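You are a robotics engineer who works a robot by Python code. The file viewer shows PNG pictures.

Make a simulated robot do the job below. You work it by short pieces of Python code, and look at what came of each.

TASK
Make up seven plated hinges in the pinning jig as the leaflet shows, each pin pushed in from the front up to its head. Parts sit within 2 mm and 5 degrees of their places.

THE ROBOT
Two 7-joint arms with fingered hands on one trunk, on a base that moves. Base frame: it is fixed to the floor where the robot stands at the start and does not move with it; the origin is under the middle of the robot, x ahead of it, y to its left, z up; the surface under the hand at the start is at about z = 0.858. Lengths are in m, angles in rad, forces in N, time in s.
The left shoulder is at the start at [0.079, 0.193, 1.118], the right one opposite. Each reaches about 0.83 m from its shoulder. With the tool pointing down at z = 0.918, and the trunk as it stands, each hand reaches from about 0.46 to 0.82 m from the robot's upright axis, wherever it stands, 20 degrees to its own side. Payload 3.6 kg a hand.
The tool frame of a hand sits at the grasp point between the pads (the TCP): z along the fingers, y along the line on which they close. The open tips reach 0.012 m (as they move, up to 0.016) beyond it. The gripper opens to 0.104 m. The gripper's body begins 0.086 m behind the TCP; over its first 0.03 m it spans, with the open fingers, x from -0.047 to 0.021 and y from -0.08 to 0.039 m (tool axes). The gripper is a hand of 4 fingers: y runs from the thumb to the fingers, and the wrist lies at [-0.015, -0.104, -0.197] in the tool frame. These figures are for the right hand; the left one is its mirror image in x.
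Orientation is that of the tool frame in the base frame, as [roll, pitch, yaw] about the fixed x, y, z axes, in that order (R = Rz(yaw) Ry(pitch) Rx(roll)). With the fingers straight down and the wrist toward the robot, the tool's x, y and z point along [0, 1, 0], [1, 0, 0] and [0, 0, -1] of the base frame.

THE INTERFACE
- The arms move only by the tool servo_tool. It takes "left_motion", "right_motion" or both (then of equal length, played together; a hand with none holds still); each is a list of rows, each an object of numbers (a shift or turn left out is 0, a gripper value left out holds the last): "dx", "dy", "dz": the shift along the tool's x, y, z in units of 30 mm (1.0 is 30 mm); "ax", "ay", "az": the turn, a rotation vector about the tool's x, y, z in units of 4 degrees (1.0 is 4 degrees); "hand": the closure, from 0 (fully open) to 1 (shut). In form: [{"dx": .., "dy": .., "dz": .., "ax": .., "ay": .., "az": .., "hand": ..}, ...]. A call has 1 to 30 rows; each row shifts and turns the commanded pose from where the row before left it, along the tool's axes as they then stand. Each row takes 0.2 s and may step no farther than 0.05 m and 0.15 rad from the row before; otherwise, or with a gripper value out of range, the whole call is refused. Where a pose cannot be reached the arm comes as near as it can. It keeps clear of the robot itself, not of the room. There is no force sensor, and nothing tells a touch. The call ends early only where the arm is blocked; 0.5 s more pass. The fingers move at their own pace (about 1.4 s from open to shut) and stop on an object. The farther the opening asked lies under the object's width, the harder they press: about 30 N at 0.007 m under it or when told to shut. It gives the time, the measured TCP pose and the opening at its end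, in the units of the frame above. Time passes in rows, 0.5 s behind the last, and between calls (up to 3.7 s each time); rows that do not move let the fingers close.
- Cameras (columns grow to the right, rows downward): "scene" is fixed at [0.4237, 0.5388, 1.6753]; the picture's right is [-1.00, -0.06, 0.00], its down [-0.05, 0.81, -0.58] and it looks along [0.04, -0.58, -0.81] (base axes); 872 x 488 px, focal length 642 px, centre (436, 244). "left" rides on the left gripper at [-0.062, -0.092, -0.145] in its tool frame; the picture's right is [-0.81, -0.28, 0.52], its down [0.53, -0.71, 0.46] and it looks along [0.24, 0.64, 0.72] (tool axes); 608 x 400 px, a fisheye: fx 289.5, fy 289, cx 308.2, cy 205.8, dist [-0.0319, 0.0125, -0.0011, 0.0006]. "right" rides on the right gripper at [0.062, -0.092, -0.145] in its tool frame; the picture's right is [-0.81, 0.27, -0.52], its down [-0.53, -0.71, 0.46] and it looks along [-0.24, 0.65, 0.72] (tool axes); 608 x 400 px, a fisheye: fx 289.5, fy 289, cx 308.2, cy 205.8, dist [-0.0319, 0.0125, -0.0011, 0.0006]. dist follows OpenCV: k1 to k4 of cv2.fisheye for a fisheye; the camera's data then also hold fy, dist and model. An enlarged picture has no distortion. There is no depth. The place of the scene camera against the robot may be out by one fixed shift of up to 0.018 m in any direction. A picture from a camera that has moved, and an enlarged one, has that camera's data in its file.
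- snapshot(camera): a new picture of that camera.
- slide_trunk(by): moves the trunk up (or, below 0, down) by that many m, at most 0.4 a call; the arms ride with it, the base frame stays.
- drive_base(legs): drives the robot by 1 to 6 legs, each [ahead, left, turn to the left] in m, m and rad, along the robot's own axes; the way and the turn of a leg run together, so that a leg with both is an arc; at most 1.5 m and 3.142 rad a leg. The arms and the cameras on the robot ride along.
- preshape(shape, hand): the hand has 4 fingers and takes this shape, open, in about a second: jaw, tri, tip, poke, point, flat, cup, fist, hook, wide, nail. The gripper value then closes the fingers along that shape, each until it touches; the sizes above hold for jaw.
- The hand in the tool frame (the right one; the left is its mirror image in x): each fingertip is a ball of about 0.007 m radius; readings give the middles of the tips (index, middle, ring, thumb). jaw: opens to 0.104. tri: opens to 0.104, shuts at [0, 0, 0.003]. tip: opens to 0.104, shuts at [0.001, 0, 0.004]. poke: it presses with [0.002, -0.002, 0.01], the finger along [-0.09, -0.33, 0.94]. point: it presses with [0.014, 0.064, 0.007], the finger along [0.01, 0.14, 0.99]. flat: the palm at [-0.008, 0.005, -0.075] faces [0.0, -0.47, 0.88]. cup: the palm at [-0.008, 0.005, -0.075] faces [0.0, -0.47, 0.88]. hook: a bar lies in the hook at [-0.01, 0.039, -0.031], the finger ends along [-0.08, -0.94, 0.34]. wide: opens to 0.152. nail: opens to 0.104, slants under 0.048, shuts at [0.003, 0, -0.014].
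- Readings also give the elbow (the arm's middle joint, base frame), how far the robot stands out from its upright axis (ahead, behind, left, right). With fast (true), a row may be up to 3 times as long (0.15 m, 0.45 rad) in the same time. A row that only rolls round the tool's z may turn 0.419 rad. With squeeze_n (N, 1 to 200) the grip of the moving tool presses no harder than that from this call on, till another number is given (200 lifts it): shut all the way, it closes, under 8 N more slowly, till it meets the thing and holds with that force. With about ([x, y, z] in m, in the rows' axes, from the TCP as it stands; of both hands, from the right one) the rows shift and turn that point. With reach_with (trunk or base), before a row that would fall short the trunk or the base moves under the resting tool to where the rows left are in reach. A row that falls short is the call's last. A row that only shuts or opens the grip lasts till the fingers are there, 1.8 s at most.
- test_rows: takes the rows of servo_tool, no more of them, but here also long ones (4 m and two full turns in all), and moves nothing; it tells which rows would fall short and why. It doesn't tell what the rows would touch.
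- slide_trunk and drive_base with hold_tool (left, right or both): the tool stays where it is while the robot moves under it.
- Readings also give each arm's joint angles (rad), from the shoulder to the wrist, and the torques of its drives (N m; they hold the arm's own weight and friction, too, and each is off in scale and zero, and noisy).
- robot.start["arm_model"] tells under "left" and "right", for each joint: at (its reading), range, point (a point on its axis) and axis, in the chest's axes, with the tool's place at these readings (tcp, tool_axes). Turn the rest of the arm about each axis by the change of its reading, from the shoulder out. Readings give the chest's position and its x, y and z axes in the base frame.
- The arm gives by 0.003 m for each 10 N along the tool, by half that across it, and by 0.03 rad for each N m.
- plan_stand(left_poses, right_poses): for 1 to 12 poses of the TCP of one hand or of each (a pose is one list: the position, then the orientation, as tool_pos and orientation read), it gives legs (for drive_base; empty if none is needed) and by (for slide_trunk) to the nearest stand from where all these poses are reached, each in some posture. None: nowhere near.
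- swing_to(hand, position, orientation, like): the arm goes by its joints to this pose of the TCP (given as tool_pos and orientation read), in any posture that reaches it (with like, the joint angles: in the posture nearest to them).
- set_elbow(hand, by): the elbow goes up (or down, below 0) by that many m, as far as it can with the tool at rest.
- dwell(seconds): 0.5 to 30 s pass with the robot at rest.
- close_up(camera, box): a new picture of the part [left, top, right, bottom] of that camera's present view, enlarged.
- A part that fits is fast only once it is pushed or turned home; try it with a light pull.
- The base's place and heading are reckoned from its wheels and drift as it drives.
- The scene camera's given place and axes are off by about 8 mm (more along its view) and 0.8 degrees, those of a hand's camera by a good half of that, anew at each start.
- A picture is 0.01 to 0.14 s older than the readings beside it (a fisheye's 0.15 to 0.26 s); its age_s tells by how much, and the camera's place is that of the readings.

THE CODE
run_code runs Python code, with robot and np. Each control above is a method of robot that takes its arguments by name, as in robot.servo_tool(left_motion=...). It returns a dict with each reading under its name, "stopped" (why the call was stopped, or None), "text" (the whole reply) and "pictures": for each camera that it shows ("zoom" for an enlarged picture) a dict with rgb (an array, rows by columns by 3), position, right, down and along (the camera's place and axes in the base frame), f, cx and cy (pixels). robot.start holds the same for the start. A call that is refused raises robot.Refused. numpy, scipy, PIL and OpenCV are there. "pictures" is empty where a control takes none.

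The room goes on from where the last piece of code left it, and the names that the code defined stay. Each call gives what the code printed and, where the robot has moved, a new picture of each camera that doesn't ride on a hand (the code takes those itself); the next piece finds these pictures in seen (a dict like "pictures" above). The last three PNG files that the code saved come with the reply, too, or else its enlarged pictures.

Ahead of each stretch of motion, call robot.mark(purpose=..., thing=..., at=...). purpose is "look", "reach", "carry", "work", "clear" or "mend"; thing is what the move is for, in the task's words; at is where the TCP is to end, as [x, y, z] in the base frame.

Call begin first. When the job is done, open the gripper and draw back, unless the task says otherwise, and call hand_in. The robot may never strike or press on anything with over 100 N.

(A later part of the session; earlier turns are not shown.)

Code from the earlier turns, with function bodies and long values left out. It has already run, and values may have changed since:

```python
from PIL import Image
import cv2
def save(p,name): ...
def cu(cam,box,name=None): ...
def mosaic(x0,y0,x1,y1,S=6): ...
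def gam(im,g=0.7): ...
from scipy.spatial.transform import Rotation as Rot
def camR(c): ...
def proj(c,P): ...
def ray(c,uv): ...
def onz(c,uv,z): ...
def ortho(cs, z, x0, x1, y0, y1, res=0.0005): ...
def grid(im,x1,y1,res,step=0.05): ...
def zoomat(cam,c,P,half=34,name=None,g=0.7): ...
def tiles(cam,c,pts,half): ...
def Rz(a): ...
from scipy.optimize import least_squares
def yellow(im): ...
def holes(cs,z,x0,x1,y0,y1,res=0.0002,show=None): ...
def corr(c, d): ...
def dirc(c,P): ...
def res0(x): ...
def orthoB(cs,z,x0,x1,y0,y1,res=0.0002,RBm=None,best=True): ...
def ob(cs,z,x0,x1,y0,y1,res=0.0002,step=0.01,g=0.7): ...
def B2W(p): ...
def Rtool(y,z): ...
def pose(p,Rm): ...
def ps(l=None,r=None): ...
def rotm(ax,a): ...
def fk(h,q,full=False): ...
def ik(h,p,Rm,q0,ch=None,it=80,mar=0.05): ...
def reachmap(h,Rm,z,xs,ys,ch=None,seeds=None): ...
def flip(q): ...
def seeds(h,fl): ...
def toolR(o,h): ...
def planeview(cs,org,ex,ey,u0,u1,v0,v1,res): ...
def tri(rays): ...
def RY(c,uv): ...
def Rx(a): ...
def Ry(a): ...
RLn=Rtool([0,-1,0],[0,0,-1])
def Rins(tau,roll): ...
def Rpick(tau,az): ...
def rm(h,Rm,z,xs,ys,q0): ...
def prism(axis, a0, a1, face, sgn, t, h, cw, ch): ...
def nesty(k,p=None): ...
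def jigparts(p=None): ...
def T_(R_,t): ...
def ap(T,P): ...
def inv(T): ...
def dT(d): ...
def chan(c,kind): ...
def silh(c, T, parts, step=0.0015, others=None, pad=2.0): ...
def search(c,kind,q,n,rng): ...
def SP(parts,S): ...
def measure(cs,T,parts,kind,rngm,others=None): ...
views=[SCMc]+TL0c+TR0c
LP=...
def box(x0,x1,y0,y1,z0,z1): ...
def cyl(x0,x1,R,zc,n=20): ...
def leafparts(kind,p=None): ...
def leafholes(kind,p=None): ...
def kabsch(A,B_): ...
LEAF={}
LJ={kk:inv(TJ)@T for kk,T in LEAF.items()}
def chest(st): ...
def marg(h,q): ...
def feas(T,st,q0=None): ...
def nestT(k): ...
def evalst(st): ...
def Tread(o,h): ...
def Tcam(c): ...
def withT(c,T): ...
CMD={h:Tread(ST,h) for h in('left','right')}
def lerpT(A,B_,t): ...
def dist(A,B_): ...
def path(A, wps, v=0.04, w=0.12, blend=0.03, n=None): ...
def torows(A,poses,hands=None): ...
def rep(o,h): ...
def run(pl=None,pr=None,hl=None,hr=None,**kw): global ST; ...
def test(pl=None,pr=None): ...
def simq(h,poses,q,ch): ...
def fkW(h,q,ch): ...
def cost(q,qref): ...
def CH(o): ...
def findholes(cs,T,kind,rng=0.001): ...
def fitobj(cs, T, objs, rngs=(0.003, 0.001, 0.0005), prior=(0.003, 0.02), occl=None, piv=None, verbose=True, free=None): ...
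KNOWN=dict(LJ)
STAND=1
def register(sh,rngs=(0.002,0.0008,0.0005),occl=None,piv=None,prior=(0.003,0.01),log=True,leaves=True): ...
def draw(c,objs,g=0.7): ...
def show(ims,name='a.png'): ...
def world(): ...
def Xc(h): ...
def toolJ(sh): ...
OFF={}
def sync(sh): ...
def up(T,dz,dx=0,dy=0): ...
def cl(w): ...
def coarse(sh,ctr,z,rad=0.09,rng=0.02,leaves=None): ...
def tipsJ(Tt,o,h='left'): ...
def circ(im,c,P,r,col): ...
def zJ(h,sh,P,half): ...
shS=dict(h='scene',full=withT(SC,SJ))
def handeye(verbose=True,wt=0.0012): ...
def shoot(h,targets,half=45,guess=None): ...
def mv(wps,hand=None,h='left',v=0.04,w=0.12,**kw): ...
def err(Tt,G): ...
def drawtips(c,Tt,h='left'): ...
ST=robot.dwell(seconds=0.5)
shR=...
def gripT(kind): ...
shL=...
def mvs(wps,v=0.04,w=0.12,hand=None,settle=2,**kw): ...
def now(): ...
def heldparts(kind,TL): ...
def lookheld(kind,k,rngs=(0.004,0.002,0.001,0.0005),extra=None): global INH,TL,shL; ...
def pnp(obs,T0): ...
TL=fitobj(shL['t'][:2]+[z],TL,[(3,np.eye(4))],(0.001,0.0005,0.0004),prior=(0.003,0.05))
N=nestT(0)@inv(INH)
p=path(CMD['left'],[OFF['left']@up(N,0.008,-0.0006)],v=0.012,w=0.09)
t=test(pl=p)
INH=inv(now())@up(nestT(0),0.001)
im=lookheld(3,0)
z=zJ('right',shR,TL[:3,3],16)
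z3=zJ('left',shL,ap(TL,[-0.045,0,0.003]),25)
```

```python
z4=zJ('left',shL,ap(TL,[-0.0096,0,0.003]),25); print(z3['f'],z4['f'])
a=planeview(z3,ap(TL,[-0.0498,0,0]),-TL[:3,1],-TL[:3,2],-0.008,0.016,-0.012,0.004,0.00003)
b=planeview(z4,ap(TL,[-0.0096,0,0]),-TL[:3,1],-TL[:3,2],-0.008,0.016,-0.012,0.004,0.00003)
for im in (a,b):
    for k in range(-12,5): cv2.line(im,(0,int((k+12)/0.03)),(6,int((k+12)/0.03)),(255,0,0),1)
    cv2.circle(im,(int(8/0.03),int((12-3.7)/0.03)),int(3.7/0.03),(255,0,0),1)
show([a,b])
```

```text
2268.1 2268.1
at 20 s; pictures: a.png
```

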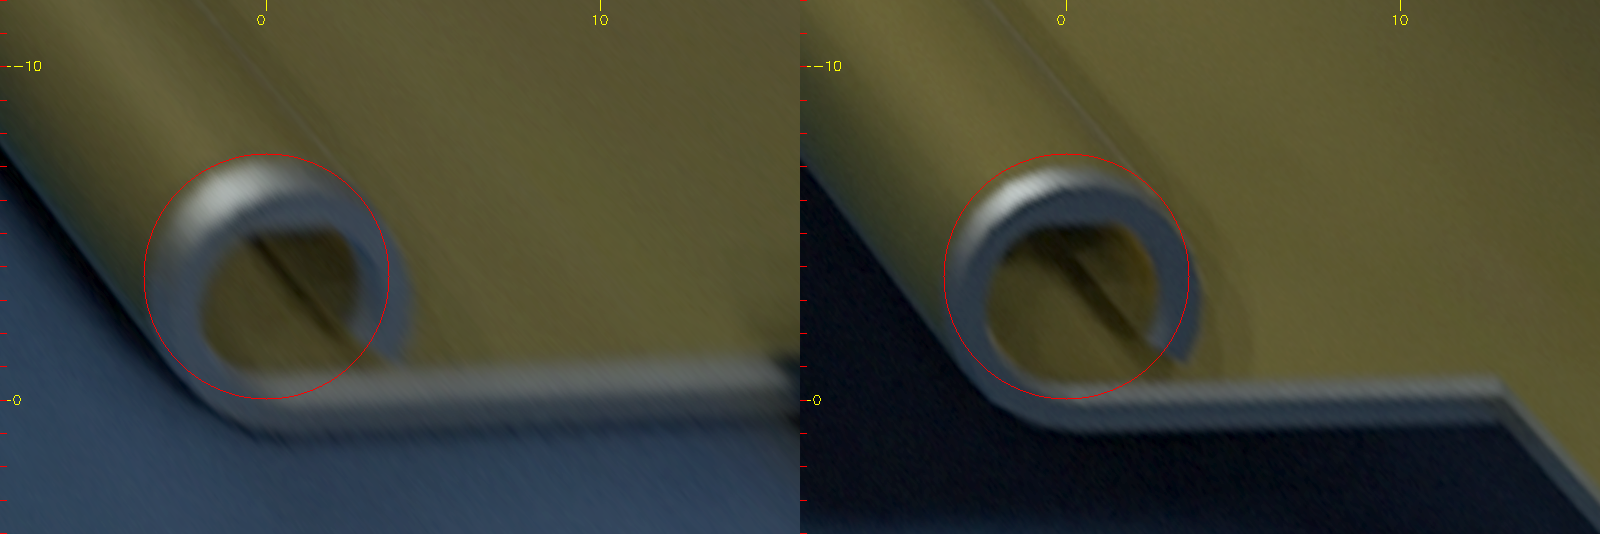

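```python
Tt=toolJ(shL); print(Tt[:3,3]*1000, np.degrees(Rot.from_matrix(Tt[:3,:3]@RLn.T).as_rotvec()))
print(ap(inv(TL),tipsJ(Tt,ST))*1000)
print('closed',ap(inv(TL),ap(up(Tt,0.0012),[[-0.0084, 0.0217, 0.0042], [0.0101, 0.0172, 0.0022],[-0.0013, -0.0219, 0.0027]]))*1000)
ctr=Tt[:3,3]
zs=[zJ('left',shL,ctr,62),zJ('right',shR,ctr,16),zJ('scene',shS,ctr+[0,-0.02,0],41)]
KNOWN[3,0]=TL
ims=[drawtips(c,Tt) for c in zs]; ims[1]=cv2.resize(ims[1][200:400,200:400],None,fx=3,fy=3,interpolation=cv2.INTER_CUBIC); show(ims[:2]); show(ims[2:],'b.png')
```

```text
[  1.1392 241.3369   8.4974] [ -7.907  -14.7575  -1.967 ]
[[ -8.2914 -46.4201   4.8647]
 [  8.556  -45.8069   9.2295]
 [ 10.9335  -0.5907  66.4506]
 [  3.3103  16.4875   0.0554]]
closed [[ -6.6591 -36.3082   5.1338]
 [ 10.8596 -31.6429  11.2845]
 [  1.5592   7.0459   2.5838]]
at 20 s; pictures: a.png, b.png
```

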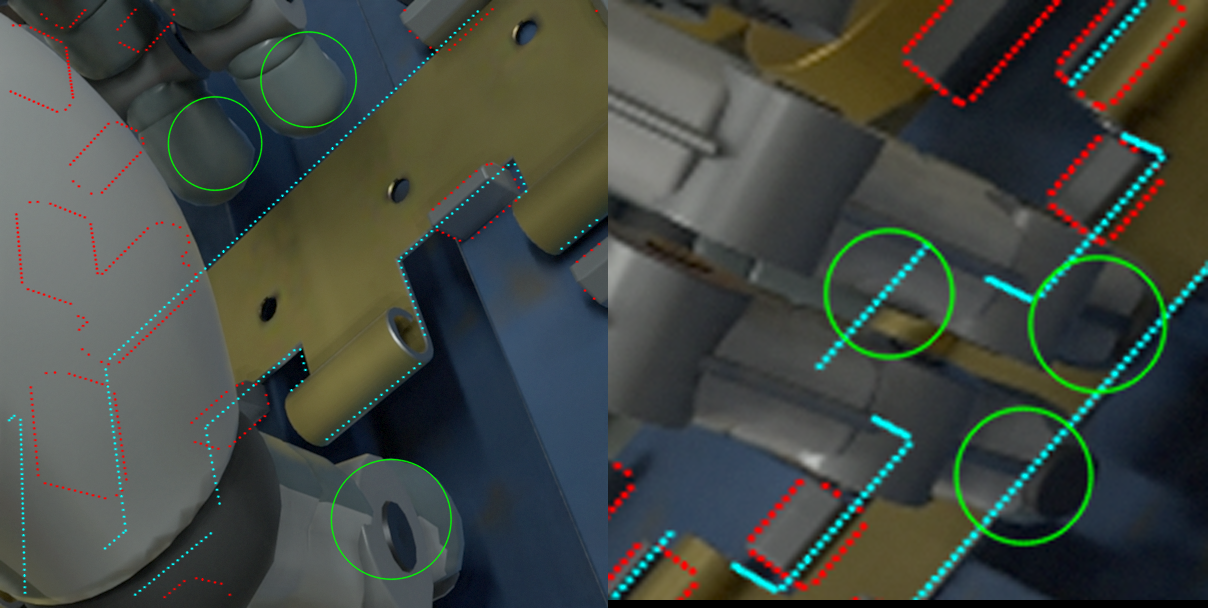

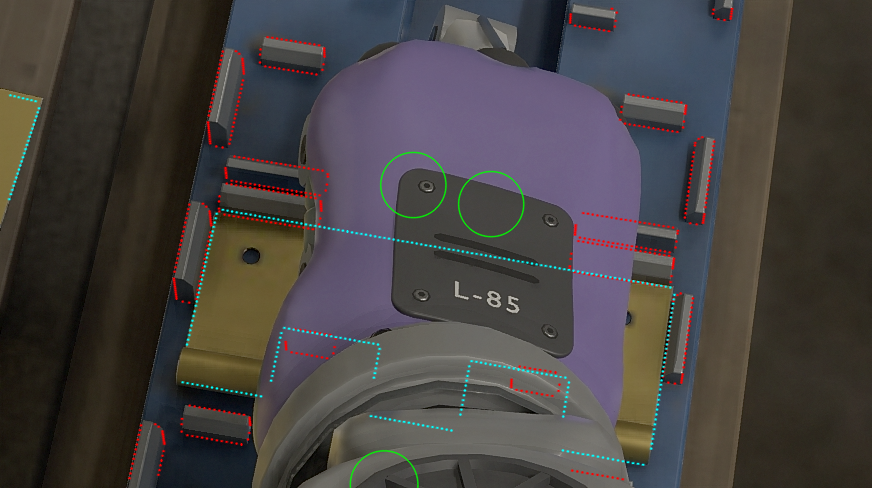

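```python
dt=LP['t']-0.0015
for kk in LJ: LJ[kk]=LJ[kk]@T_(np.eye(3),[0,0,dt]); LEAF[kk]=LEAF[kk]@T_(np.eye(3),[0,0,dt])
LP.update(t=0.0015,R=0.00385,zc=0.00385)
def leafparts(kind,p=None):
    p=p or LP; sg=-1 if kind==3 else 1
    ks=[(-p['xl'],-p['k4']),(-p['k1'],p['k1']),(p['k4'],p['xl'])] if kind==3 else [(-p['k3'],-p['k2']),(p['k2'],p['k3'])]
    out=[box(-p['xl'],p['xl'],sg*p['yi'],sg*p['yo'],p['t']-0.00002,p['t'])]
    for a,b in ks: out+= [box(a,b,0,sg*(p['yi']+0.001),p['t']-0.00002,p['t']),cyl(a,b,p['R'],p['zc'])]
    return out
_fh=findholes
import inspect
def findholes(cs,T,kind,rng=0.001):
    Tu=T@T_(np.eye(3),[0,0,LP['t']/2]); return [(c,hp+[0,0,LP['t']/2],uv) for c,hp,uv in _fh(cs,Tu,kind,rng)]
keys=['xl','yo','yi','R','zc','k1','k2','k3','k4']
for it,rg in enumerate((0.0007,0.0004)):
    MM={kk:measure(views,T,leafparts(kk[0]),'leaf',rg) for kk,T in LEAF.items()}
    def rs(x):
        p=dict(LP); p.update({k:LP[k]+x[i] for i,k in enumerate(keys)}); parts={2:leafparts(2,p),3:leafparts(3,p)}
        return np.concatenate([((proj(c,ap(LEAF[kk],SP(parts[kk[0]],S)))-tg)*S[:,4:6]).sum(1)/sc/0.0001 for kk in MM for c,S,tg,sc in MM[kk]]+[x/0.0003])
    s=least_squares(rs,np.zeros(len(keys)),loss='soft_l1',x_scale=0.001)
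    LP.update({k:LP[k]+s.x[i] for i,k in enumerate(keys)}); print(len(s.fun),np.median(np.abs(s.fun))*0.1)
print({k:round(float(v)*1000,2) for k,v in LP.items()})
LPARTS={2:leafparts(2),3:leafparts(3)}
KNOWN={kk:T for kk,T in LJ.items() if kk!=(3,0)}
TL=fitobj(shL['t'][:2]+zs[1:],up(nestT(0),0.0005),[(3,np.eye(4))],(0.001,0.0005,0.0004),prior=(0.003,0.05)); err(TL,nestT(0))
def gripT(kind):
    if kind==3: return T_(RLn,[-0.0005,-0.0177,0.0033])
    return T_(Rx(np.radians(-5))@RLn,[-0.0005,0.0150,0.0042])
for k in (0,1):
    test(pl=path(CMD['left'],[OFF['left']@up(now(),0.035),OFF['left']@up(LJ[2,k]@gripT(2),0.05),OFF['left']@LJ[2,k]@gripT(2)]))
```

```text
23730 0.09110440136411184
23976 0.09141888445325075
{'xl': 49.71, 'yo': 36.29, 'yi': 13.09, 't': 1.5, 'R': 3.72, 'k1': 9.44, 'k2': 10.51, 'k3': 29.28, 'k4': 30.9, 'hx1': 13.7, 'hy1': 21.7, 'hx2': 40.1, 'hy2': 27.7, 'hr': 1.9, 'zc': 4.29}
  fit n=213 holes=1 med=0.033mm d [ 0.15 -0.29 -0.66] [0.24 0.12 0.11] bias [0.02 0.  ]
  at [  0.15 255.3   -0.16] off goal mm [ 0.15 -0.29 -0.16] deg [0.24 0.12 0.11]
left hand would fall short: row 10 (row 10: the arm is stretched; short by 0.015 m and 0.0 rad; the last pose is in reach with the trunk moved by -0.05 m; with reach_with the robot looks for a place from which the rows are in reach)
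left fingertips at the last pose, as now bent (base frame): [[0.69, 0.207, 0.872], [0.707, 0.206, 0.872], [0.729, 0.247, 0.928], [0.706, 0.27, 0.867]]
every row is in reach
left fingertips at the last pose, as now bent (base frame): [[0.682, 0.137, 0.872], [0.699, 0.136, 0.872], [0.721, 0.177, 0.928], [0.698, 0.2, 0.867]]
at 20 s; pictures: scene
```

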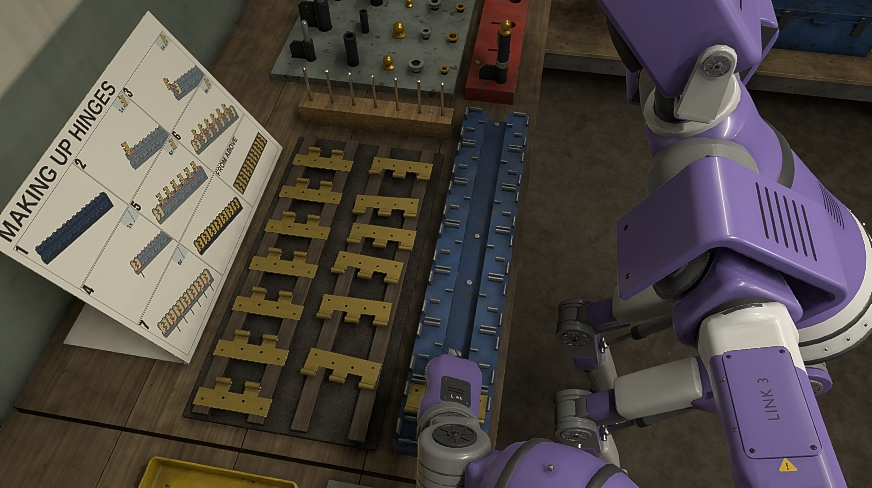

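```python
KNOWN[3,0]=TL; PLACED={(3,0):TL}
G=LJ[2,1]@gripT(2)
robot.mark(purpose='reach',thing='two-knuckle leaf',at=list(map(float,(OFF['left']@G)[:3,3])))
mvs([(up(now(),0.035),0.025),up(G,0.05),(up(G,0.018),0.02)],v=0.04)
def lookpick(kk,G,rngs=(0.005,0.0025,0.001,0.0005),held=False):
    global shL
    T=KNOWN[kk]; p=T[:3,3]; sg=-1 if kk[0]==3 else 1
    tg=[ap(T,[-0.015,sg*0.016,0]),ap(T,[-0.033,sg*0.018,0]),p+[-0.02,-0.08,0],p+[-0.11,-0.03,0.0],[0.03,p[1]-0.12,0],p+[-0.06,-0.2,0]]
    shL=shoot('left',tg,[80,50,50,50,45,45])
    if held: del KNOWN[kk]
    register(shL,rngs,piv=G[:3,3]); sync(shL); err(toolJ(shL),G)
lookpick((2,1),G)
Tt=toolJ(shL); ctr=Tt[:3,3]
zs=[zJ('left',shL,ctr,62),zJ('right',shR,ctr,14),zJ('scene',shS,ctr,41)]
ims=[drawtips(c,Tt) for c in zs]; ims[1]=cv2.resize(ims[1][200:400,200:400],None,fx=3,fy=3,interpolation=cv2.INTER_CUBIC); show(ims[:2]); show(ims[2:],'b.png')
for c in zs: print(proj(c,tipsJ(Tt,ST)[[0,1,3]]).round().tolist())
```

```text
left t=23.0 J [272.0776 205.7439   0.3708] err mm [ 2.61  0.84 -1.71] deg [-0.01 -0.11 -0.12] w 0.0481 stopped None
  fit n=1235 holes=20 med=0.055mm d [ 4.02 -5.22  1.45] [ 0.2   0.09 -0.13] bias [ 0.02 -0.09]
  at [269.43 202.19   4.77] off goal mm [-4.06  5.27 16.53] deg [-0.2  -0.09  0.13]
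[[309.0, 83.0], [215.0, 143.0], [391.0, 519.0]]
[[348.0, 336.0], [378.0, 300.0], [268.0, 318.0]]
[[524.0, 131.0], [452.0, 120.0], [395.0, 382.0]]
at 23 s; pictures: scene, a.png, b.png
```

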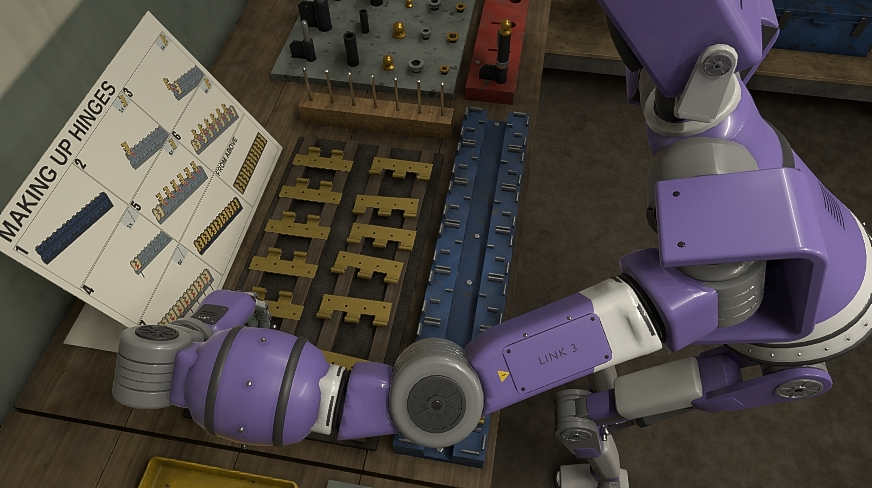

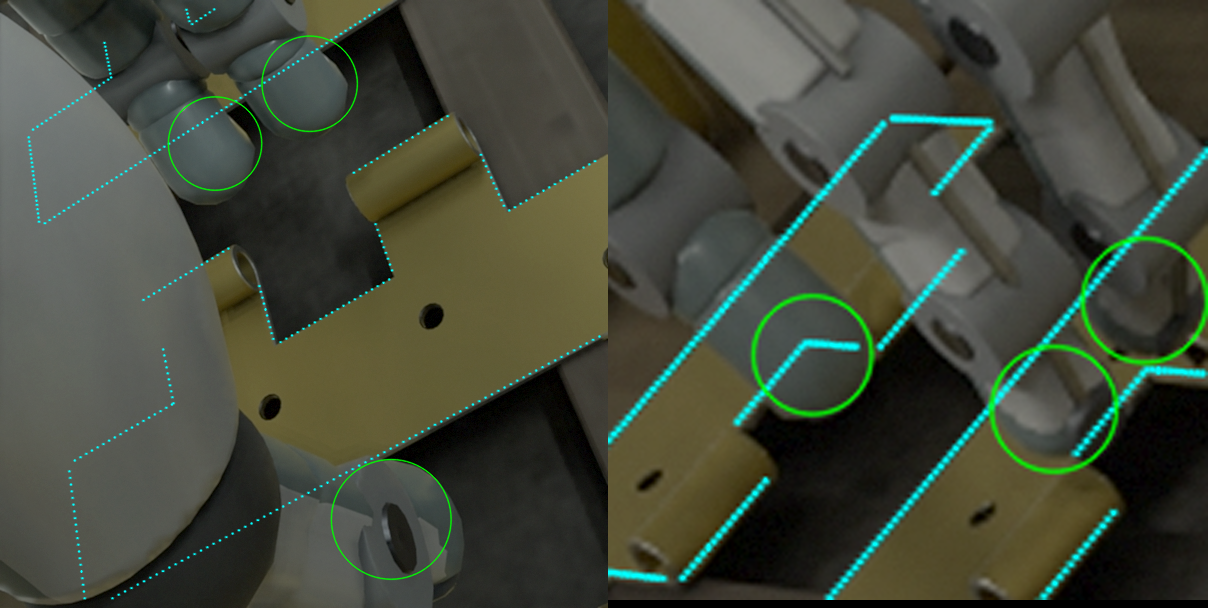

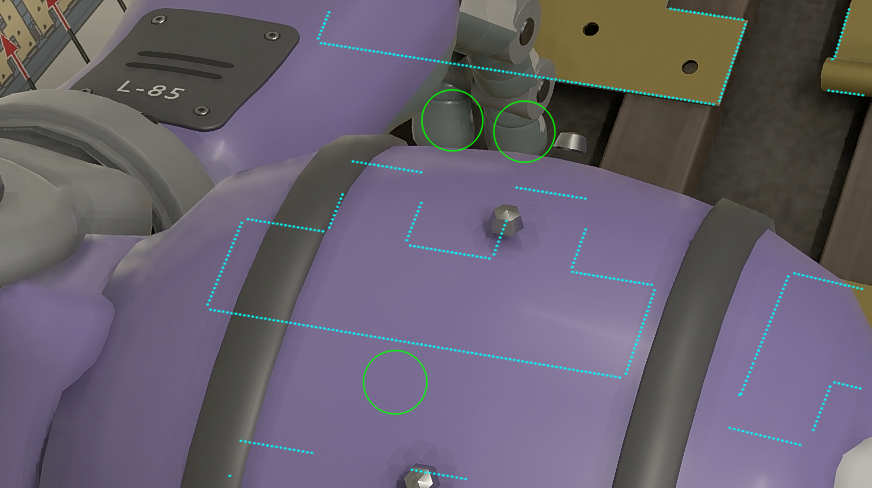

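```python
def regR(rngs=(0.003,0.0015,0.0008,0.0005),tg=None,piv=[0.05,0.1,0]):
    global shR
    tg=tg or [[0.0,-0.16,0],[0.0,-0.05,0],[0.13,-0.1,-0.014],[0.14,0.05,-0.014],[0.0,0.15,0],[0.0,0.24,0],[0.27,0.1,-0.014]]
    shR=shoot('right',tg,[40,40,35,30,30,25,30][:len(tg)]); register(shR,rngs,piv=piv,prior=(0.005,0.02)); sync(shR)
regR()
zs[1]=withT(zs[1],shR['Tc'])
pp=[]
for o_ in ([RY(zs[0],(303,95)),RY(zs[1],(347,332.7))],[RY(zs[0],(209,159)),RY(zs[1],(379,297.7))],[RY(zs[0],(405,535)),RY(zs[1],(268,319.3))]):
    p,e=tri(o_); pp.append(p); print(p*1000,np.array(e)*1000,'tool',ap(inv(Tt),p)*1000)
print(ST['left_fingertips']); print('in leaf frame at goal',ap(inv(LJ[2,1])@G@inv(Tt),np.array(pp))*1000)
```

```text
fit n=4911 holes=38 med=0.053mm d [-0.11 -0.05 -0.15] [-0.    0.08 -0.  ] bias [0.03 0.02]
[261.1936 172.5745   3.7688] [0.0272 0.0272] tool [-8.2763 29.3941  3.6564]
[278.8409 172.7054   3.0476] [0.029 0.029] tool [ 9.3697 29.2196  4.3978]
[269.3953 235.0564  -2.1439] [0.68 0.68] tool [ -0.0002 -33.3566   3.9101]
[[-0.0096, 0.0312, 0.0044], [0.0077, 0.0312, 0.0044], [0.0248, -0.006, -0.056], [0.0, -0.0315, 0.0031]]
in leaf frame at goal [[ -8.7763 -14.601    3.1194]
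 [  8.8697 -14.4917   2.3656]
 [ -0.5002  47.8889  -2.6024]]
at 23 s; pictures: 260_zoom.png, 261_zoom.png, 262_zoom.png
```

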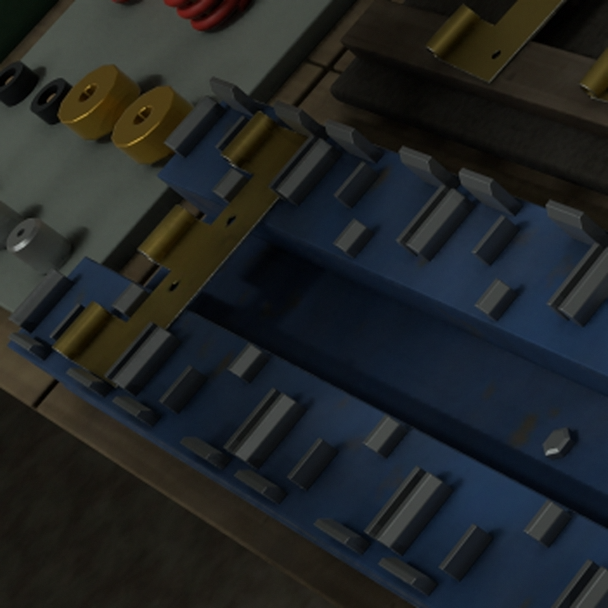

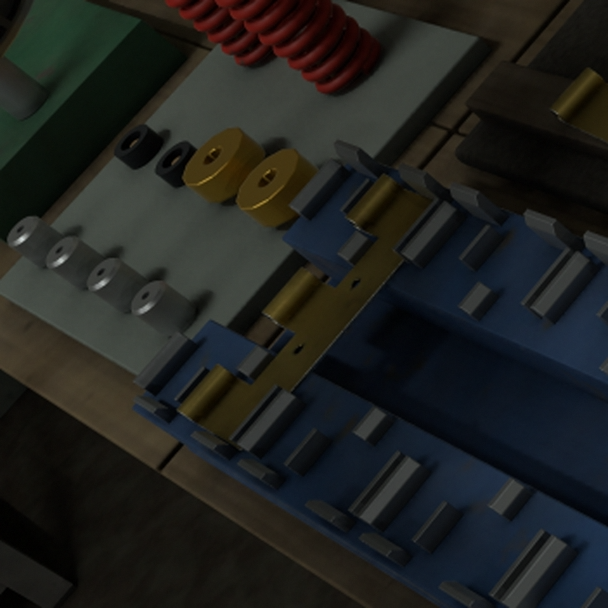

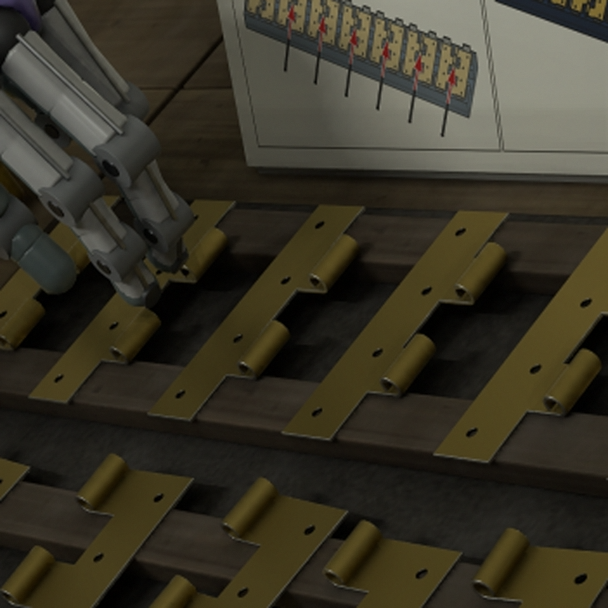

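```python
TIPS=np.array([[-0.0083,0.0294,0.0039],[0.0094,0.0292,0.0044],[0,-0.0334,0.0039]])
def gripT(kind):
    if kind==3: return T_(Rx(np.radians(3))@RLn,[-0.0005,-0.0180,0.0047])
    return T_(Rx(np.radians(-3))@RLn,[-0.0005,0.0146,0.0050])
for kind in (3,2): print(ap(gripT(kind),TIPS)*1000)
def blank(): Image.fromarray(np.zeros((8,8,3),np.uint8)).save('a.png')
G=LJ[2,1]@gripT(2)
ERRMAP=[]
mvs([G],v=0.01)
lookpick((2,1),G,rngs=(0.002,0.001,0.0005))
print(ap(inv(LJ[2,1])@toolJ(shL),TIPS)*1000)
z=zJ('right',shR,G[:3,3],14)
show([drawtips(shL['t'][0],toolJ(shL)),cv2.resize(gam(z['rgb'])[200:400,200:400],None,fx=3,fy=3,interpolation=cv2.INTER_CUBIC)])
```

```text
[[ -8.8    -47.1556  -0.7333]
 [  8.9    -46.9297  -1.2222]
 [ -0.5     15.5583   2.5534]]
[[ -8.8    -14.9638   2.644 ]
 [  8.9    -14.7903   2.1342]
 [ -0.5     47.7501  -0.6427]]
left t=24.3 J [274.7888 200.5599 -14.7436] err mm [ 1.38  1.42 -1.06] deg [-0.22  0.28  0.06] w 0.0481 stopped None
  fit n=1269 holes=21 med=0.040mm d [ 1.23  0.71 -0.92] [ 0.24 -0.28 -0.12] bias [ 0.03 -0.04]
  at [272.26 195.81 -10.03] off goal mm [-1.22 -0.71  0.93] deg [-0.24  0.28  0.12]
[[ -9.973  -15.6977   3.7409]
 [  7.7239 -15.4896   3.1444]
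 [ -1.8206  47.019    0.1516]]
at 24 s; pictures: scene, a.png
```

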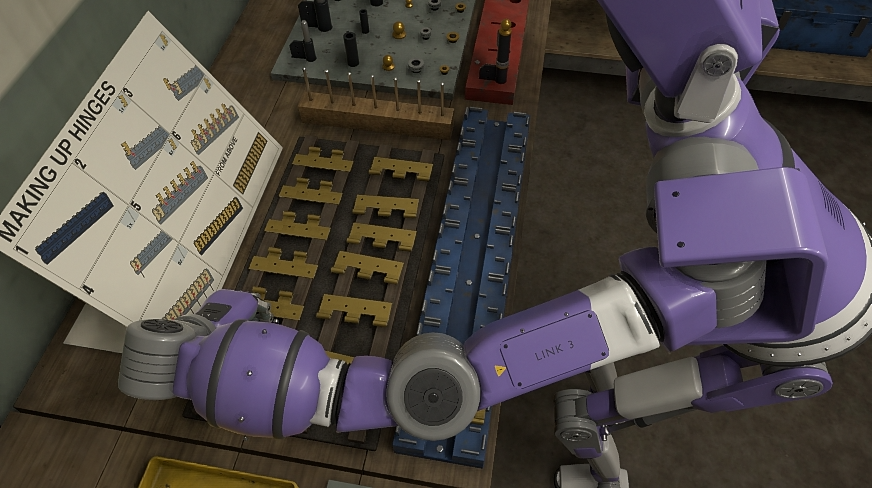

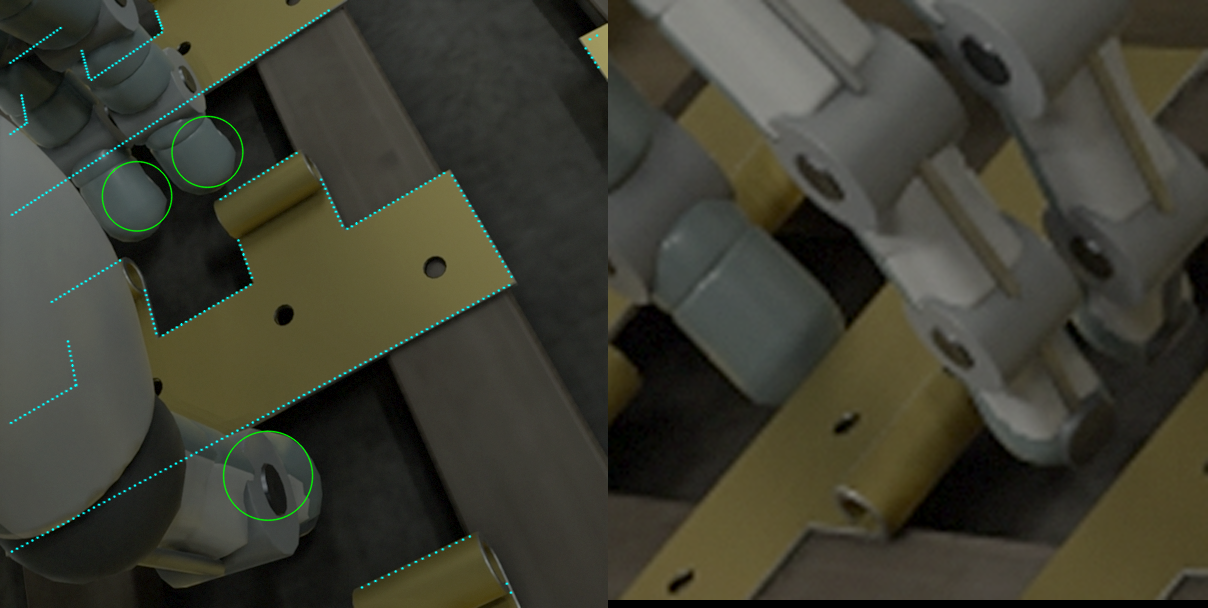

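```python
Tg=OFF['left']@T_(toolJ(shL)[:3,:3],G[:3,3]+[0.0002,0,-0.0002])
run(pl=[Tg]*6,hl=[None,None,1.0,None,None,None],squeeze_n=5); print(ST['left_fingertips'])
def lookgrip(kk,T0=None):
    global shL,TL,INH
    T=(KNOWN.pop(kk) if kk in KNOWN else None) if T0 is None else T0; p=T[:3,3]; sg=-1 if kk[0]==3 else 1
    tg=[ap(T,[-0.012,sg*0.016,0]),ap(T,[-0.033,sg*0.018,0]),p+[-0.02,-0.08,0],p+[-0.11,-0.03,0.0],[0.03,p[1]-0.12,0],p+[-0.06,-0.2,0]]
    shL=shoot('left',tg,[80,50,50,50,45,45]); register(shL,(0.003,0.0015,0.0008,0.0005),piv=p,occl=heldparts(kk[0],T)); sync(shL)
    TL=fitobj(shL['t'][:2],T,[(kk[0],np.eye(4))],(0.003,0.0015,0.0008,0.0004),prior=(0.003,0.05),piv=[0,sg*0.018,0]); INH=inv(toolJ(shL))@TL
    print('  tool in leaf',np.round(inv(INH)[:3,3]*1000,2),np.round(np.degrees(Rot.from_matrix(inv(INH)[:3,:3]@RLn.T).as_rotvec()),2))
    return draw(shL['t'][0],[(kk[0],TL,(0,255,0))])
im=lookgrip((2,1))
z=zJ('right',shR,G[:3,3],14)
show([im,cv2.resize(gam(z['rgb'])[200:400,200:400],None,fx=3,fy=3,interpolation=cv2.INTER_CUBIC)])
```

```text
left t=26.8 J [276.4766 200.762  -14.8462] err mm [ 1.59  0.87 -0.03] deg [-0.22  0.28  0.06] w 0.0355 stopped None
[[-0.0078, 0.0238, 0.0043], [0.0091, 0.0251, 0.0044], [0.0249, -0.0053, -0.0636], [-0.0001, -0.0274, 0.0029]]
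  fit n=1051 holes=21 med=0.048mm d [-0.06  0.02 -0.36] [ 0.01  0.04 -0.03] bias [ 0.02 -0.1 ]
  fit n=184 holes=2 med=0.031mm d [0.   0.51 0.36] [0.02 0.17 0.17] bias [0.06 0.  ]
  tool in leaf [-0.28 14.07  4.8 ] [-3.27  0.07 -0.02]
at 27 s; pictures: scene, a.png
```

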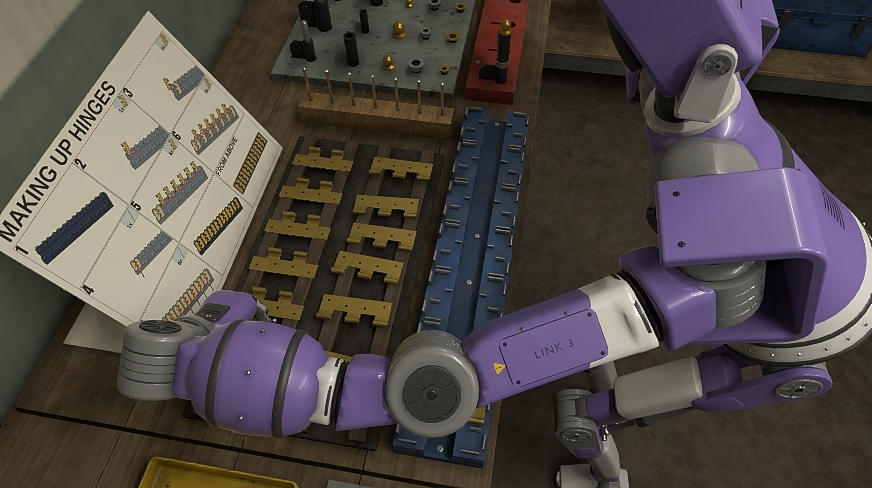

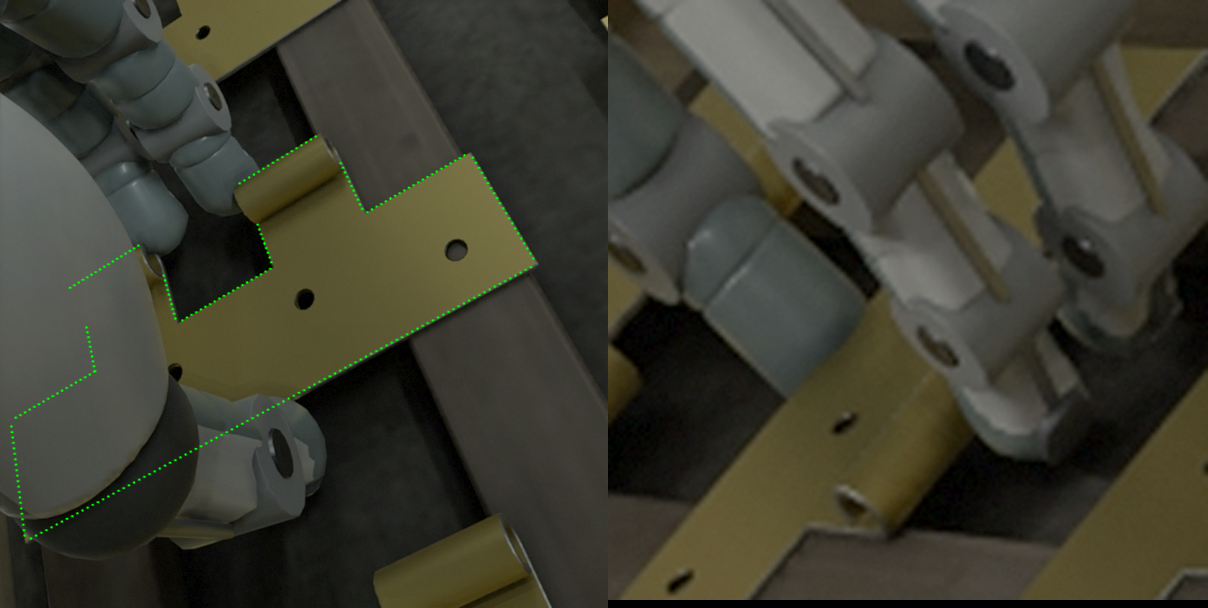

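```python
robot.mark(purpose='carry',thing='two-knuckle leaf',at=list(map(float,(OFF['left']@nestT(0)@inv(INH))[:3,3])))
mvs([up(now(),0.015)],v=0.01,settle=2); print(ST['left_fingertips'])
im=lookgrip((2,1),now()@INH)
z=zJ('right',shR,TL[:3,3],20)
show([im,draw(z,[(2,TL,(0,255,0))])])
```

```text
left t=28.0 J [277.4525 197.8298  -1.4533] err mm [ 2.2  -2.05 -1.63] deg [-0.33  0.3   0.07] w 0.0293 stopped None
[[-0.0091, 0.0204, 0.0036], [0.0083, 0.0217, 0.0028], [0.025, -0.0048, -0.064], [-0.0005, -0.0233, 0.0035]]
  fit n=1152 holes=24 med=0.038mm d [-0.23  0.94  1.03] [ 0.01  0.02 -0.02] bias [ 0.02 -0.11]
  fit n=39 holes=0 med=0.045mm d [-0.53 -2.14  2.15] [-1.36  0.8  -0.3 ] bias [-0.01  0.  ]
  tool in leaf [ 0.46 15.24  1.56] [-1.92 -0.76  0.28]
at 28 s; pictures: scene, a.png
```

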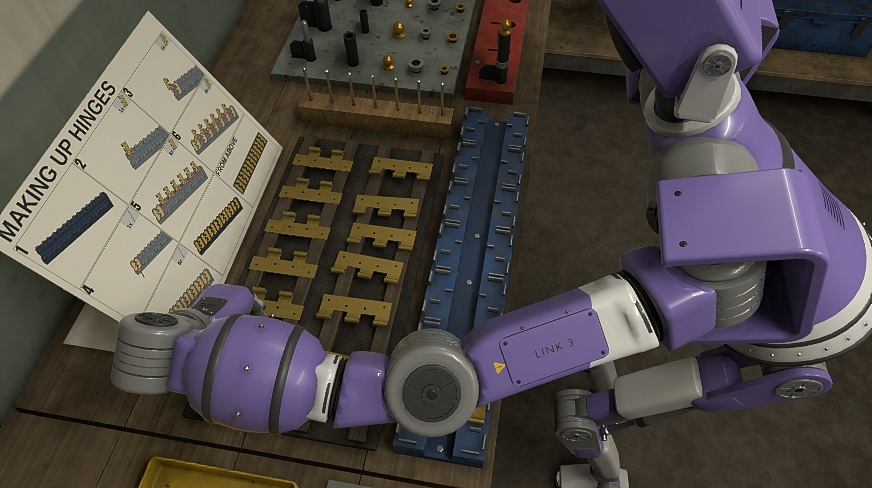

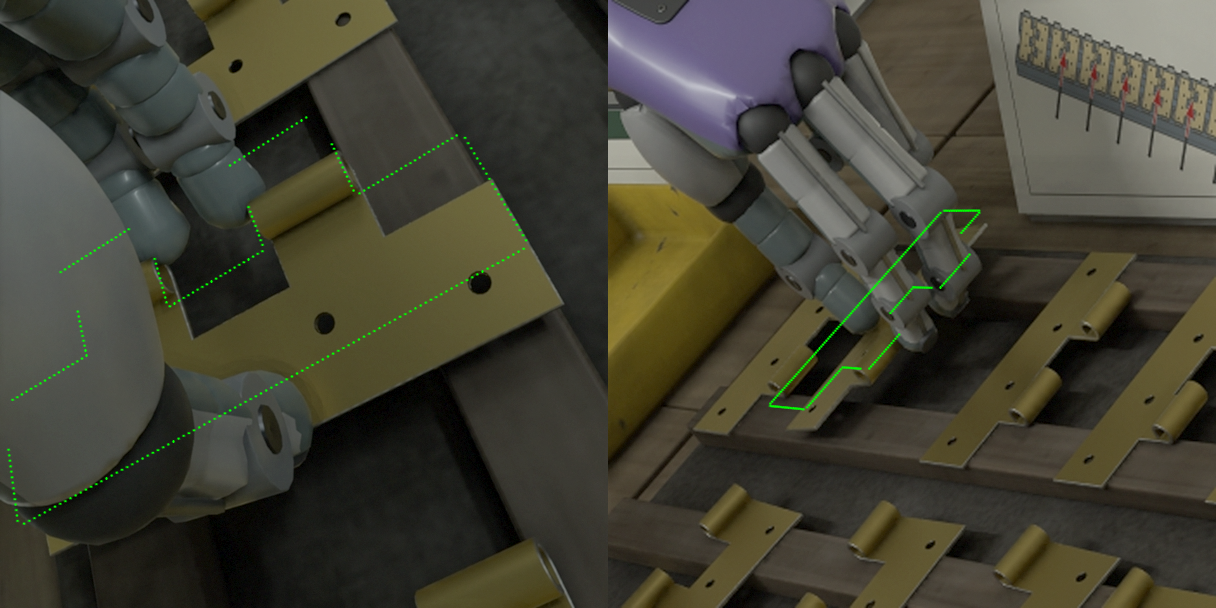

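```python
c=shL['t'][0]; Hh=leafholes(2)
TL=pnp([(c,Hh[0],(480,283)),(c,Hh[1],(325,323)),(c,[-0.0497,0.0363,0.0015],(562,304)),(c,[-0.0497,0.0131,0.0015],(492,181)),(c,[-0.0293,0.0131,0.0015],(385,235)),(c,[-0.0105,0.0131,0.0015],(289,286)),(c,[0.0105,0.0131,0.0015],(191,338)),(z,Hh[0],(205,409))],LJ[2,1])
TL=fitobj(shL['t'][:2]+[z],TL,[(2,np.eye(4))],(0.001,0.0005,0.0004),prior=(0.003,0.05)); err(TL,LJ[2,1]); INH=inv(toolJ(shL))@TL
print(ap(inv(TL),tipsJ(toolJ(shL),ST))*1000); print('outer edge z',ap(TL,[[-0.04,0.0364,0],[0.04,0.0364,0]])[:,2]*1000)
z2=zJ('left',shL,ap(TL,[0,0.03,0]),45); z=zJ('right',shR,TL[:3,3],14)
show([draw(z2,[(2,TL,(0,255,0))],0.6),cv2.resize(gam(z['rgb'],0.6)[200:400,200:400],None,fx=3,fy=3,interpolation=cv2.INTER_CUBIC)])
```

```text
pnp 1.7813602546800098
  fit n=262 holes=1 med=0.025mm d [ 0.11  0.14 -0.22] [0.2  0.81 0.17] bias [0. 0.]
  at [273.51 184.4   -3.41] off goal mm [-0.47  2.48 12.55] deg [-9.46 -0.8  -1.19]
[[ -8.3545 -10.1782   2.6754]
 [  9.0829 -11.1167   3.0586]
 [ 26.3723   8.4447  72.0645]
 [ -0.7807  33.4599   7.3674]]
outer edge z [-10.0262  -8.7402]
at 28 s; pictures: a.png
```

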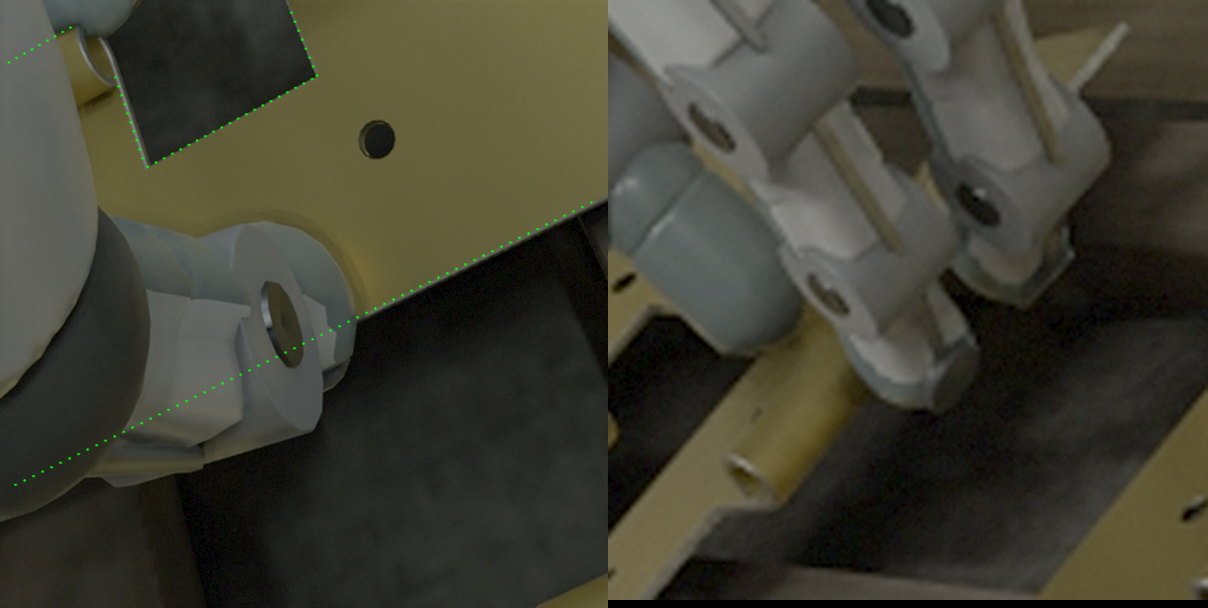

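```python
EM=[]   # (stand, true tool pose in J, commanded pose)
def sync(sh):
    OFF[sh['h']]=CMD[sh['h']]@inv(toolJ(sh))
    if sh['h']=='left': EM.append((STAND,toolJ(sh),CMD['left'].copy()))
sync(shL)
N=nestT(0)@inv(INH); print(np.degrees(Rot.from_matrix(N[:3,:3]@RLn.T).as_rotvec()))
b=np.array([-0.003,0.004,-0.001])
mvs([(up(now(),0.035),0.02),up(N,0.038,b[0],b[1]),(up(N,0.019+b[2],b[0],b[1]),0.015)],v=0.035); print(ST['left_fingertips'])
im=lookheld(2,0,rngs=(0.005,0.0025,0.001,0.0005))
z=zJ('right',shR,TL[:3,3],16)
show([im,draw(z,[(2,TL,(0,255,0))])])
```

```text
[6.1985 0.971  1.3983]
left t=31.5 J [ -0.2123 273.137   25.7813] err mm [1.5  0.1  1.39] deg [-0.07  0.03 -0.18] w 0.0058 stopped None
[[-0.0094, 0.0087, 0.0038], [0.0089, 0.0095, 0.0039], [0.0247, -0.0073, -0.0559], [0.0005, -0.0101, 0.0031]]
  fit n=451 holes=2 med=0.044mm d [-5.2   2.27 -2.32] [-0.19 -0.11  0.28] bias [0.04 0.02]
  fit n=27 holes=0 med=0.069mm d [ 1.36  0.03 -3.15] [2.65 1.98 1.04] bias [0.22 0.  ]
  at [  3.85 257.33  16.31] off goal mm [ 3.85  1.75 16.31] deg [2.85 2.08 0.77]
at 31 s; pictures: scene, a.png
```

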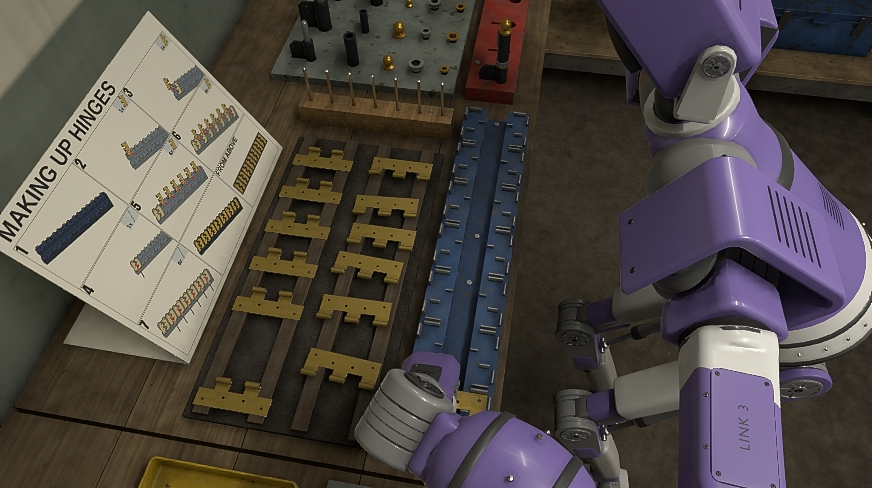

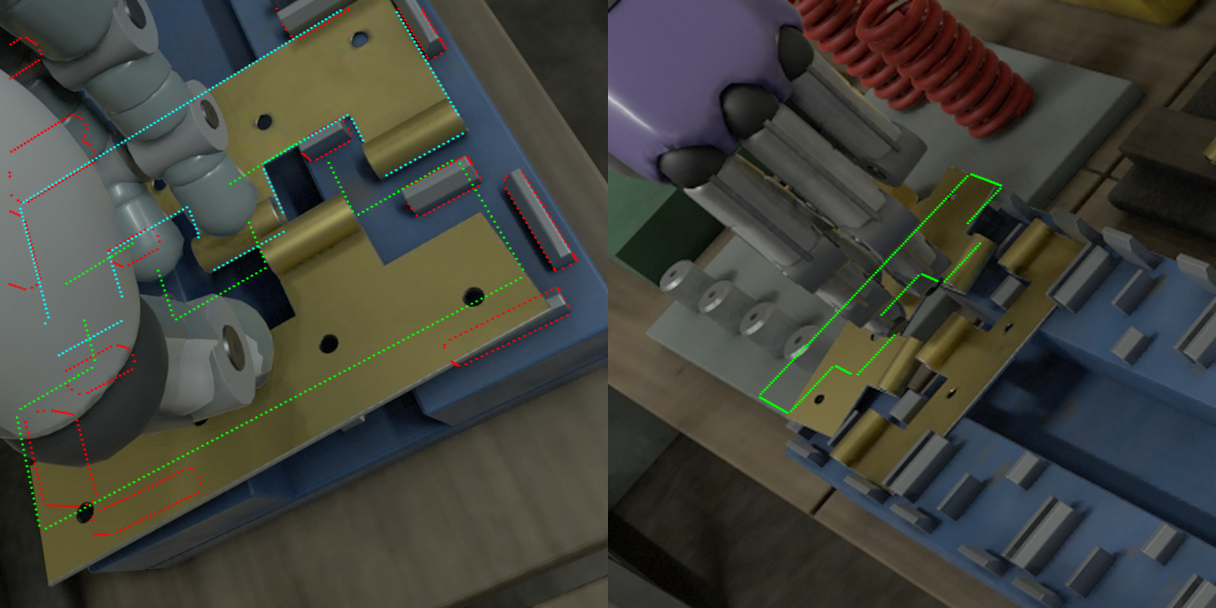

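```python
ST=robot.dwell(seconds=0.5); print(ST['left_fingertips'])
y=nesty(0)
shL=shoot('left',[[-0.01,y+0.02,0.005],[0.02,y+0.03,0.005],[-0.03,y-0.07,0],[0.02,y-0.12,0],[-0.03,y-0.2,0],[0.13,y-0.15,-0.014],[-0.04,y+0.02,0]],[90,60,50,45,45,45,50])
register(shL,(0.001,0.0005),piv=[0,y,0]); sync(shL)
regR(); z=zJ('right',shR,[0,y+0.015,0.005],16)
show([gam(shL['t'][0]['rgb']),gam(z['rgb'])])
```

```text
[[-0.009, 0.004, 0.004], [0.0088, 0.0041, 0.0045], [0.0247, -0.0073, -0.0559], [0.0, -0.006, 0.0029]]
  fit n=449 holes=2 med=0.045mm d [-0.12 -0.02 -0.18] [-0.01  0.03 -0.  ] bias [0.03 0.02]
  fit n=4624 holes=38 med=0.056mm d [ 0.1  -0.01 -0.01] [ 0. -0. -0.] bias [0.02 0.02]
at 32 s; pictures: scene, a.png
```

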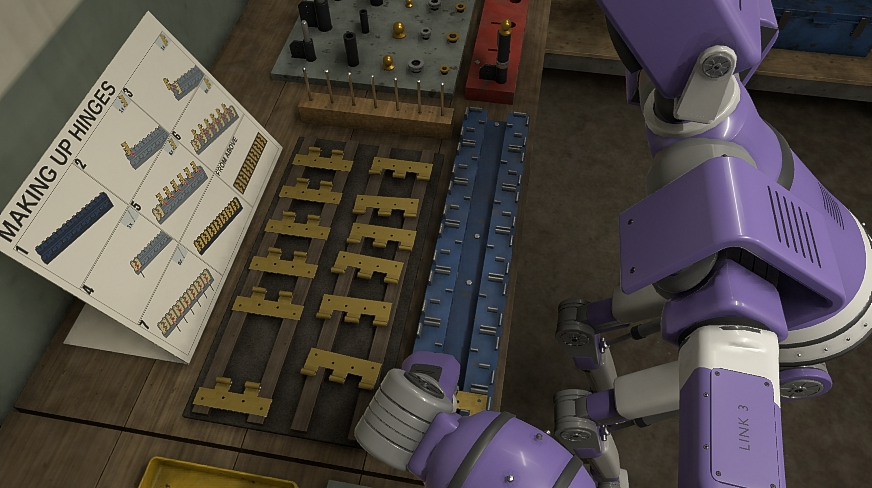

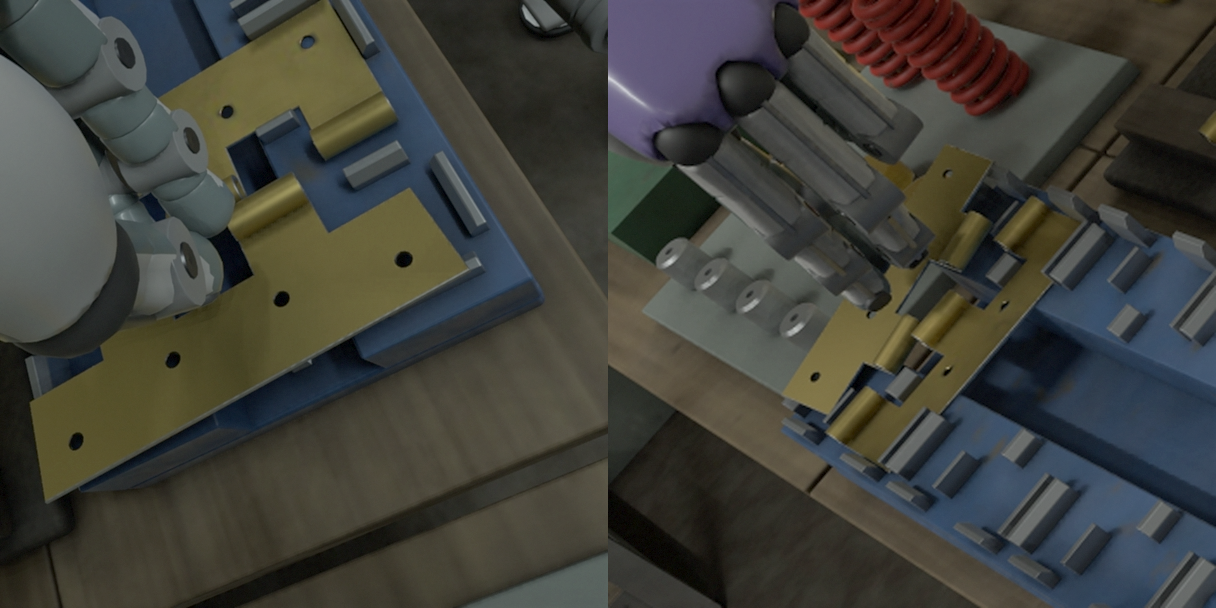

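```python
c=shL['t'][0]
TL=pnp([(c,Hh[0],(404,259)),(c,Hh[1],(281,299)),(c,Hh[2],(173,359)),(c,Hh[3],(76,441)),(c,[-0.0497,0.0131,0.0015],(411,188)),(c,[0.0497,0.0363,0.0015],(45,500)),(z,Hh[0],(207,377)),(z,Hh[3],(339,174))],nestT(0))
TL=fitobj(shL['t'][:2]+[z],TL,[(2,np.eye(4))],(0.001,0.0005,0.0004),prior=(0.003,0.05)); err(TL,nestT(0))
Dn=inv(nestT(0))@TL
print(ap(Dn,[[-0.0497,0.0131,0],[-0.0497,0.0364,0],[0.0497,0.0131,0],[0.0497,0.0364,0],[-0.0293,0,0],[-0.0105,0,0],[0.0105,0,0],[0.0293,0,0]])*1000)
print('tips',ap(inv(nestT(0)),tipsJ(toolJ(shL),ST))*1000)
T3=fitobj(shL['t'][:2]+[z],KNOWN[3,0],[(3,np.eye(4))],(0.001,0.0005,0.0004),prior=(0.003,0.05)); err(T3,nestT(0))
show([draw(c,world()+[(2,TL,(0,255,0))]),draw(z,[(2,TL,(0,255,0))])])
```

```text
pnp 0.9639423383897565
  fit n=365 holes=2 med=0.041mm d [ 0.12 -0.05  0.71] [-1.18  0.07  0.06] bias [0.02 0.  ]
  at [  6.68 265.58   3.63] off goal mm [ 6.68 10.    3.63] deg [16.32 -5.91  5.25]
[[-43.9255  18.7665   1.552 ]
 [-46.3626  41.0321   7.9702]
 [ 54.5369  26.2666  12.9214]
 [ 52.0998  48.5322  19.3396]
 [-22.3477   7.7873   0.2769]
 [ -3.725    9.2059   2.4272]
 [ 17.0769  10.7904   4.8292]
 [ 35.6996  12.2089   6.9796]]
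tips [[-6.3144  7.9025 24.5642]
 [11.4717  8.2242 23.7569]
 [28.3025 13.1541 84.7761]
 [ 2.5181 17.9005 26.6224]]
  fit n=206 holes=2 med=0.048mm d [ 0.   -0.08  0.19] [ 0.21 -0.07 -0.18] bias [0.05 0.  ]
  at [  0.16 255.22   0.03] off goal mm [ 0.16 -0.37  0.03] deg [ 0.44  0.05 -0.08]
at 32 s; pictures: a.png
```

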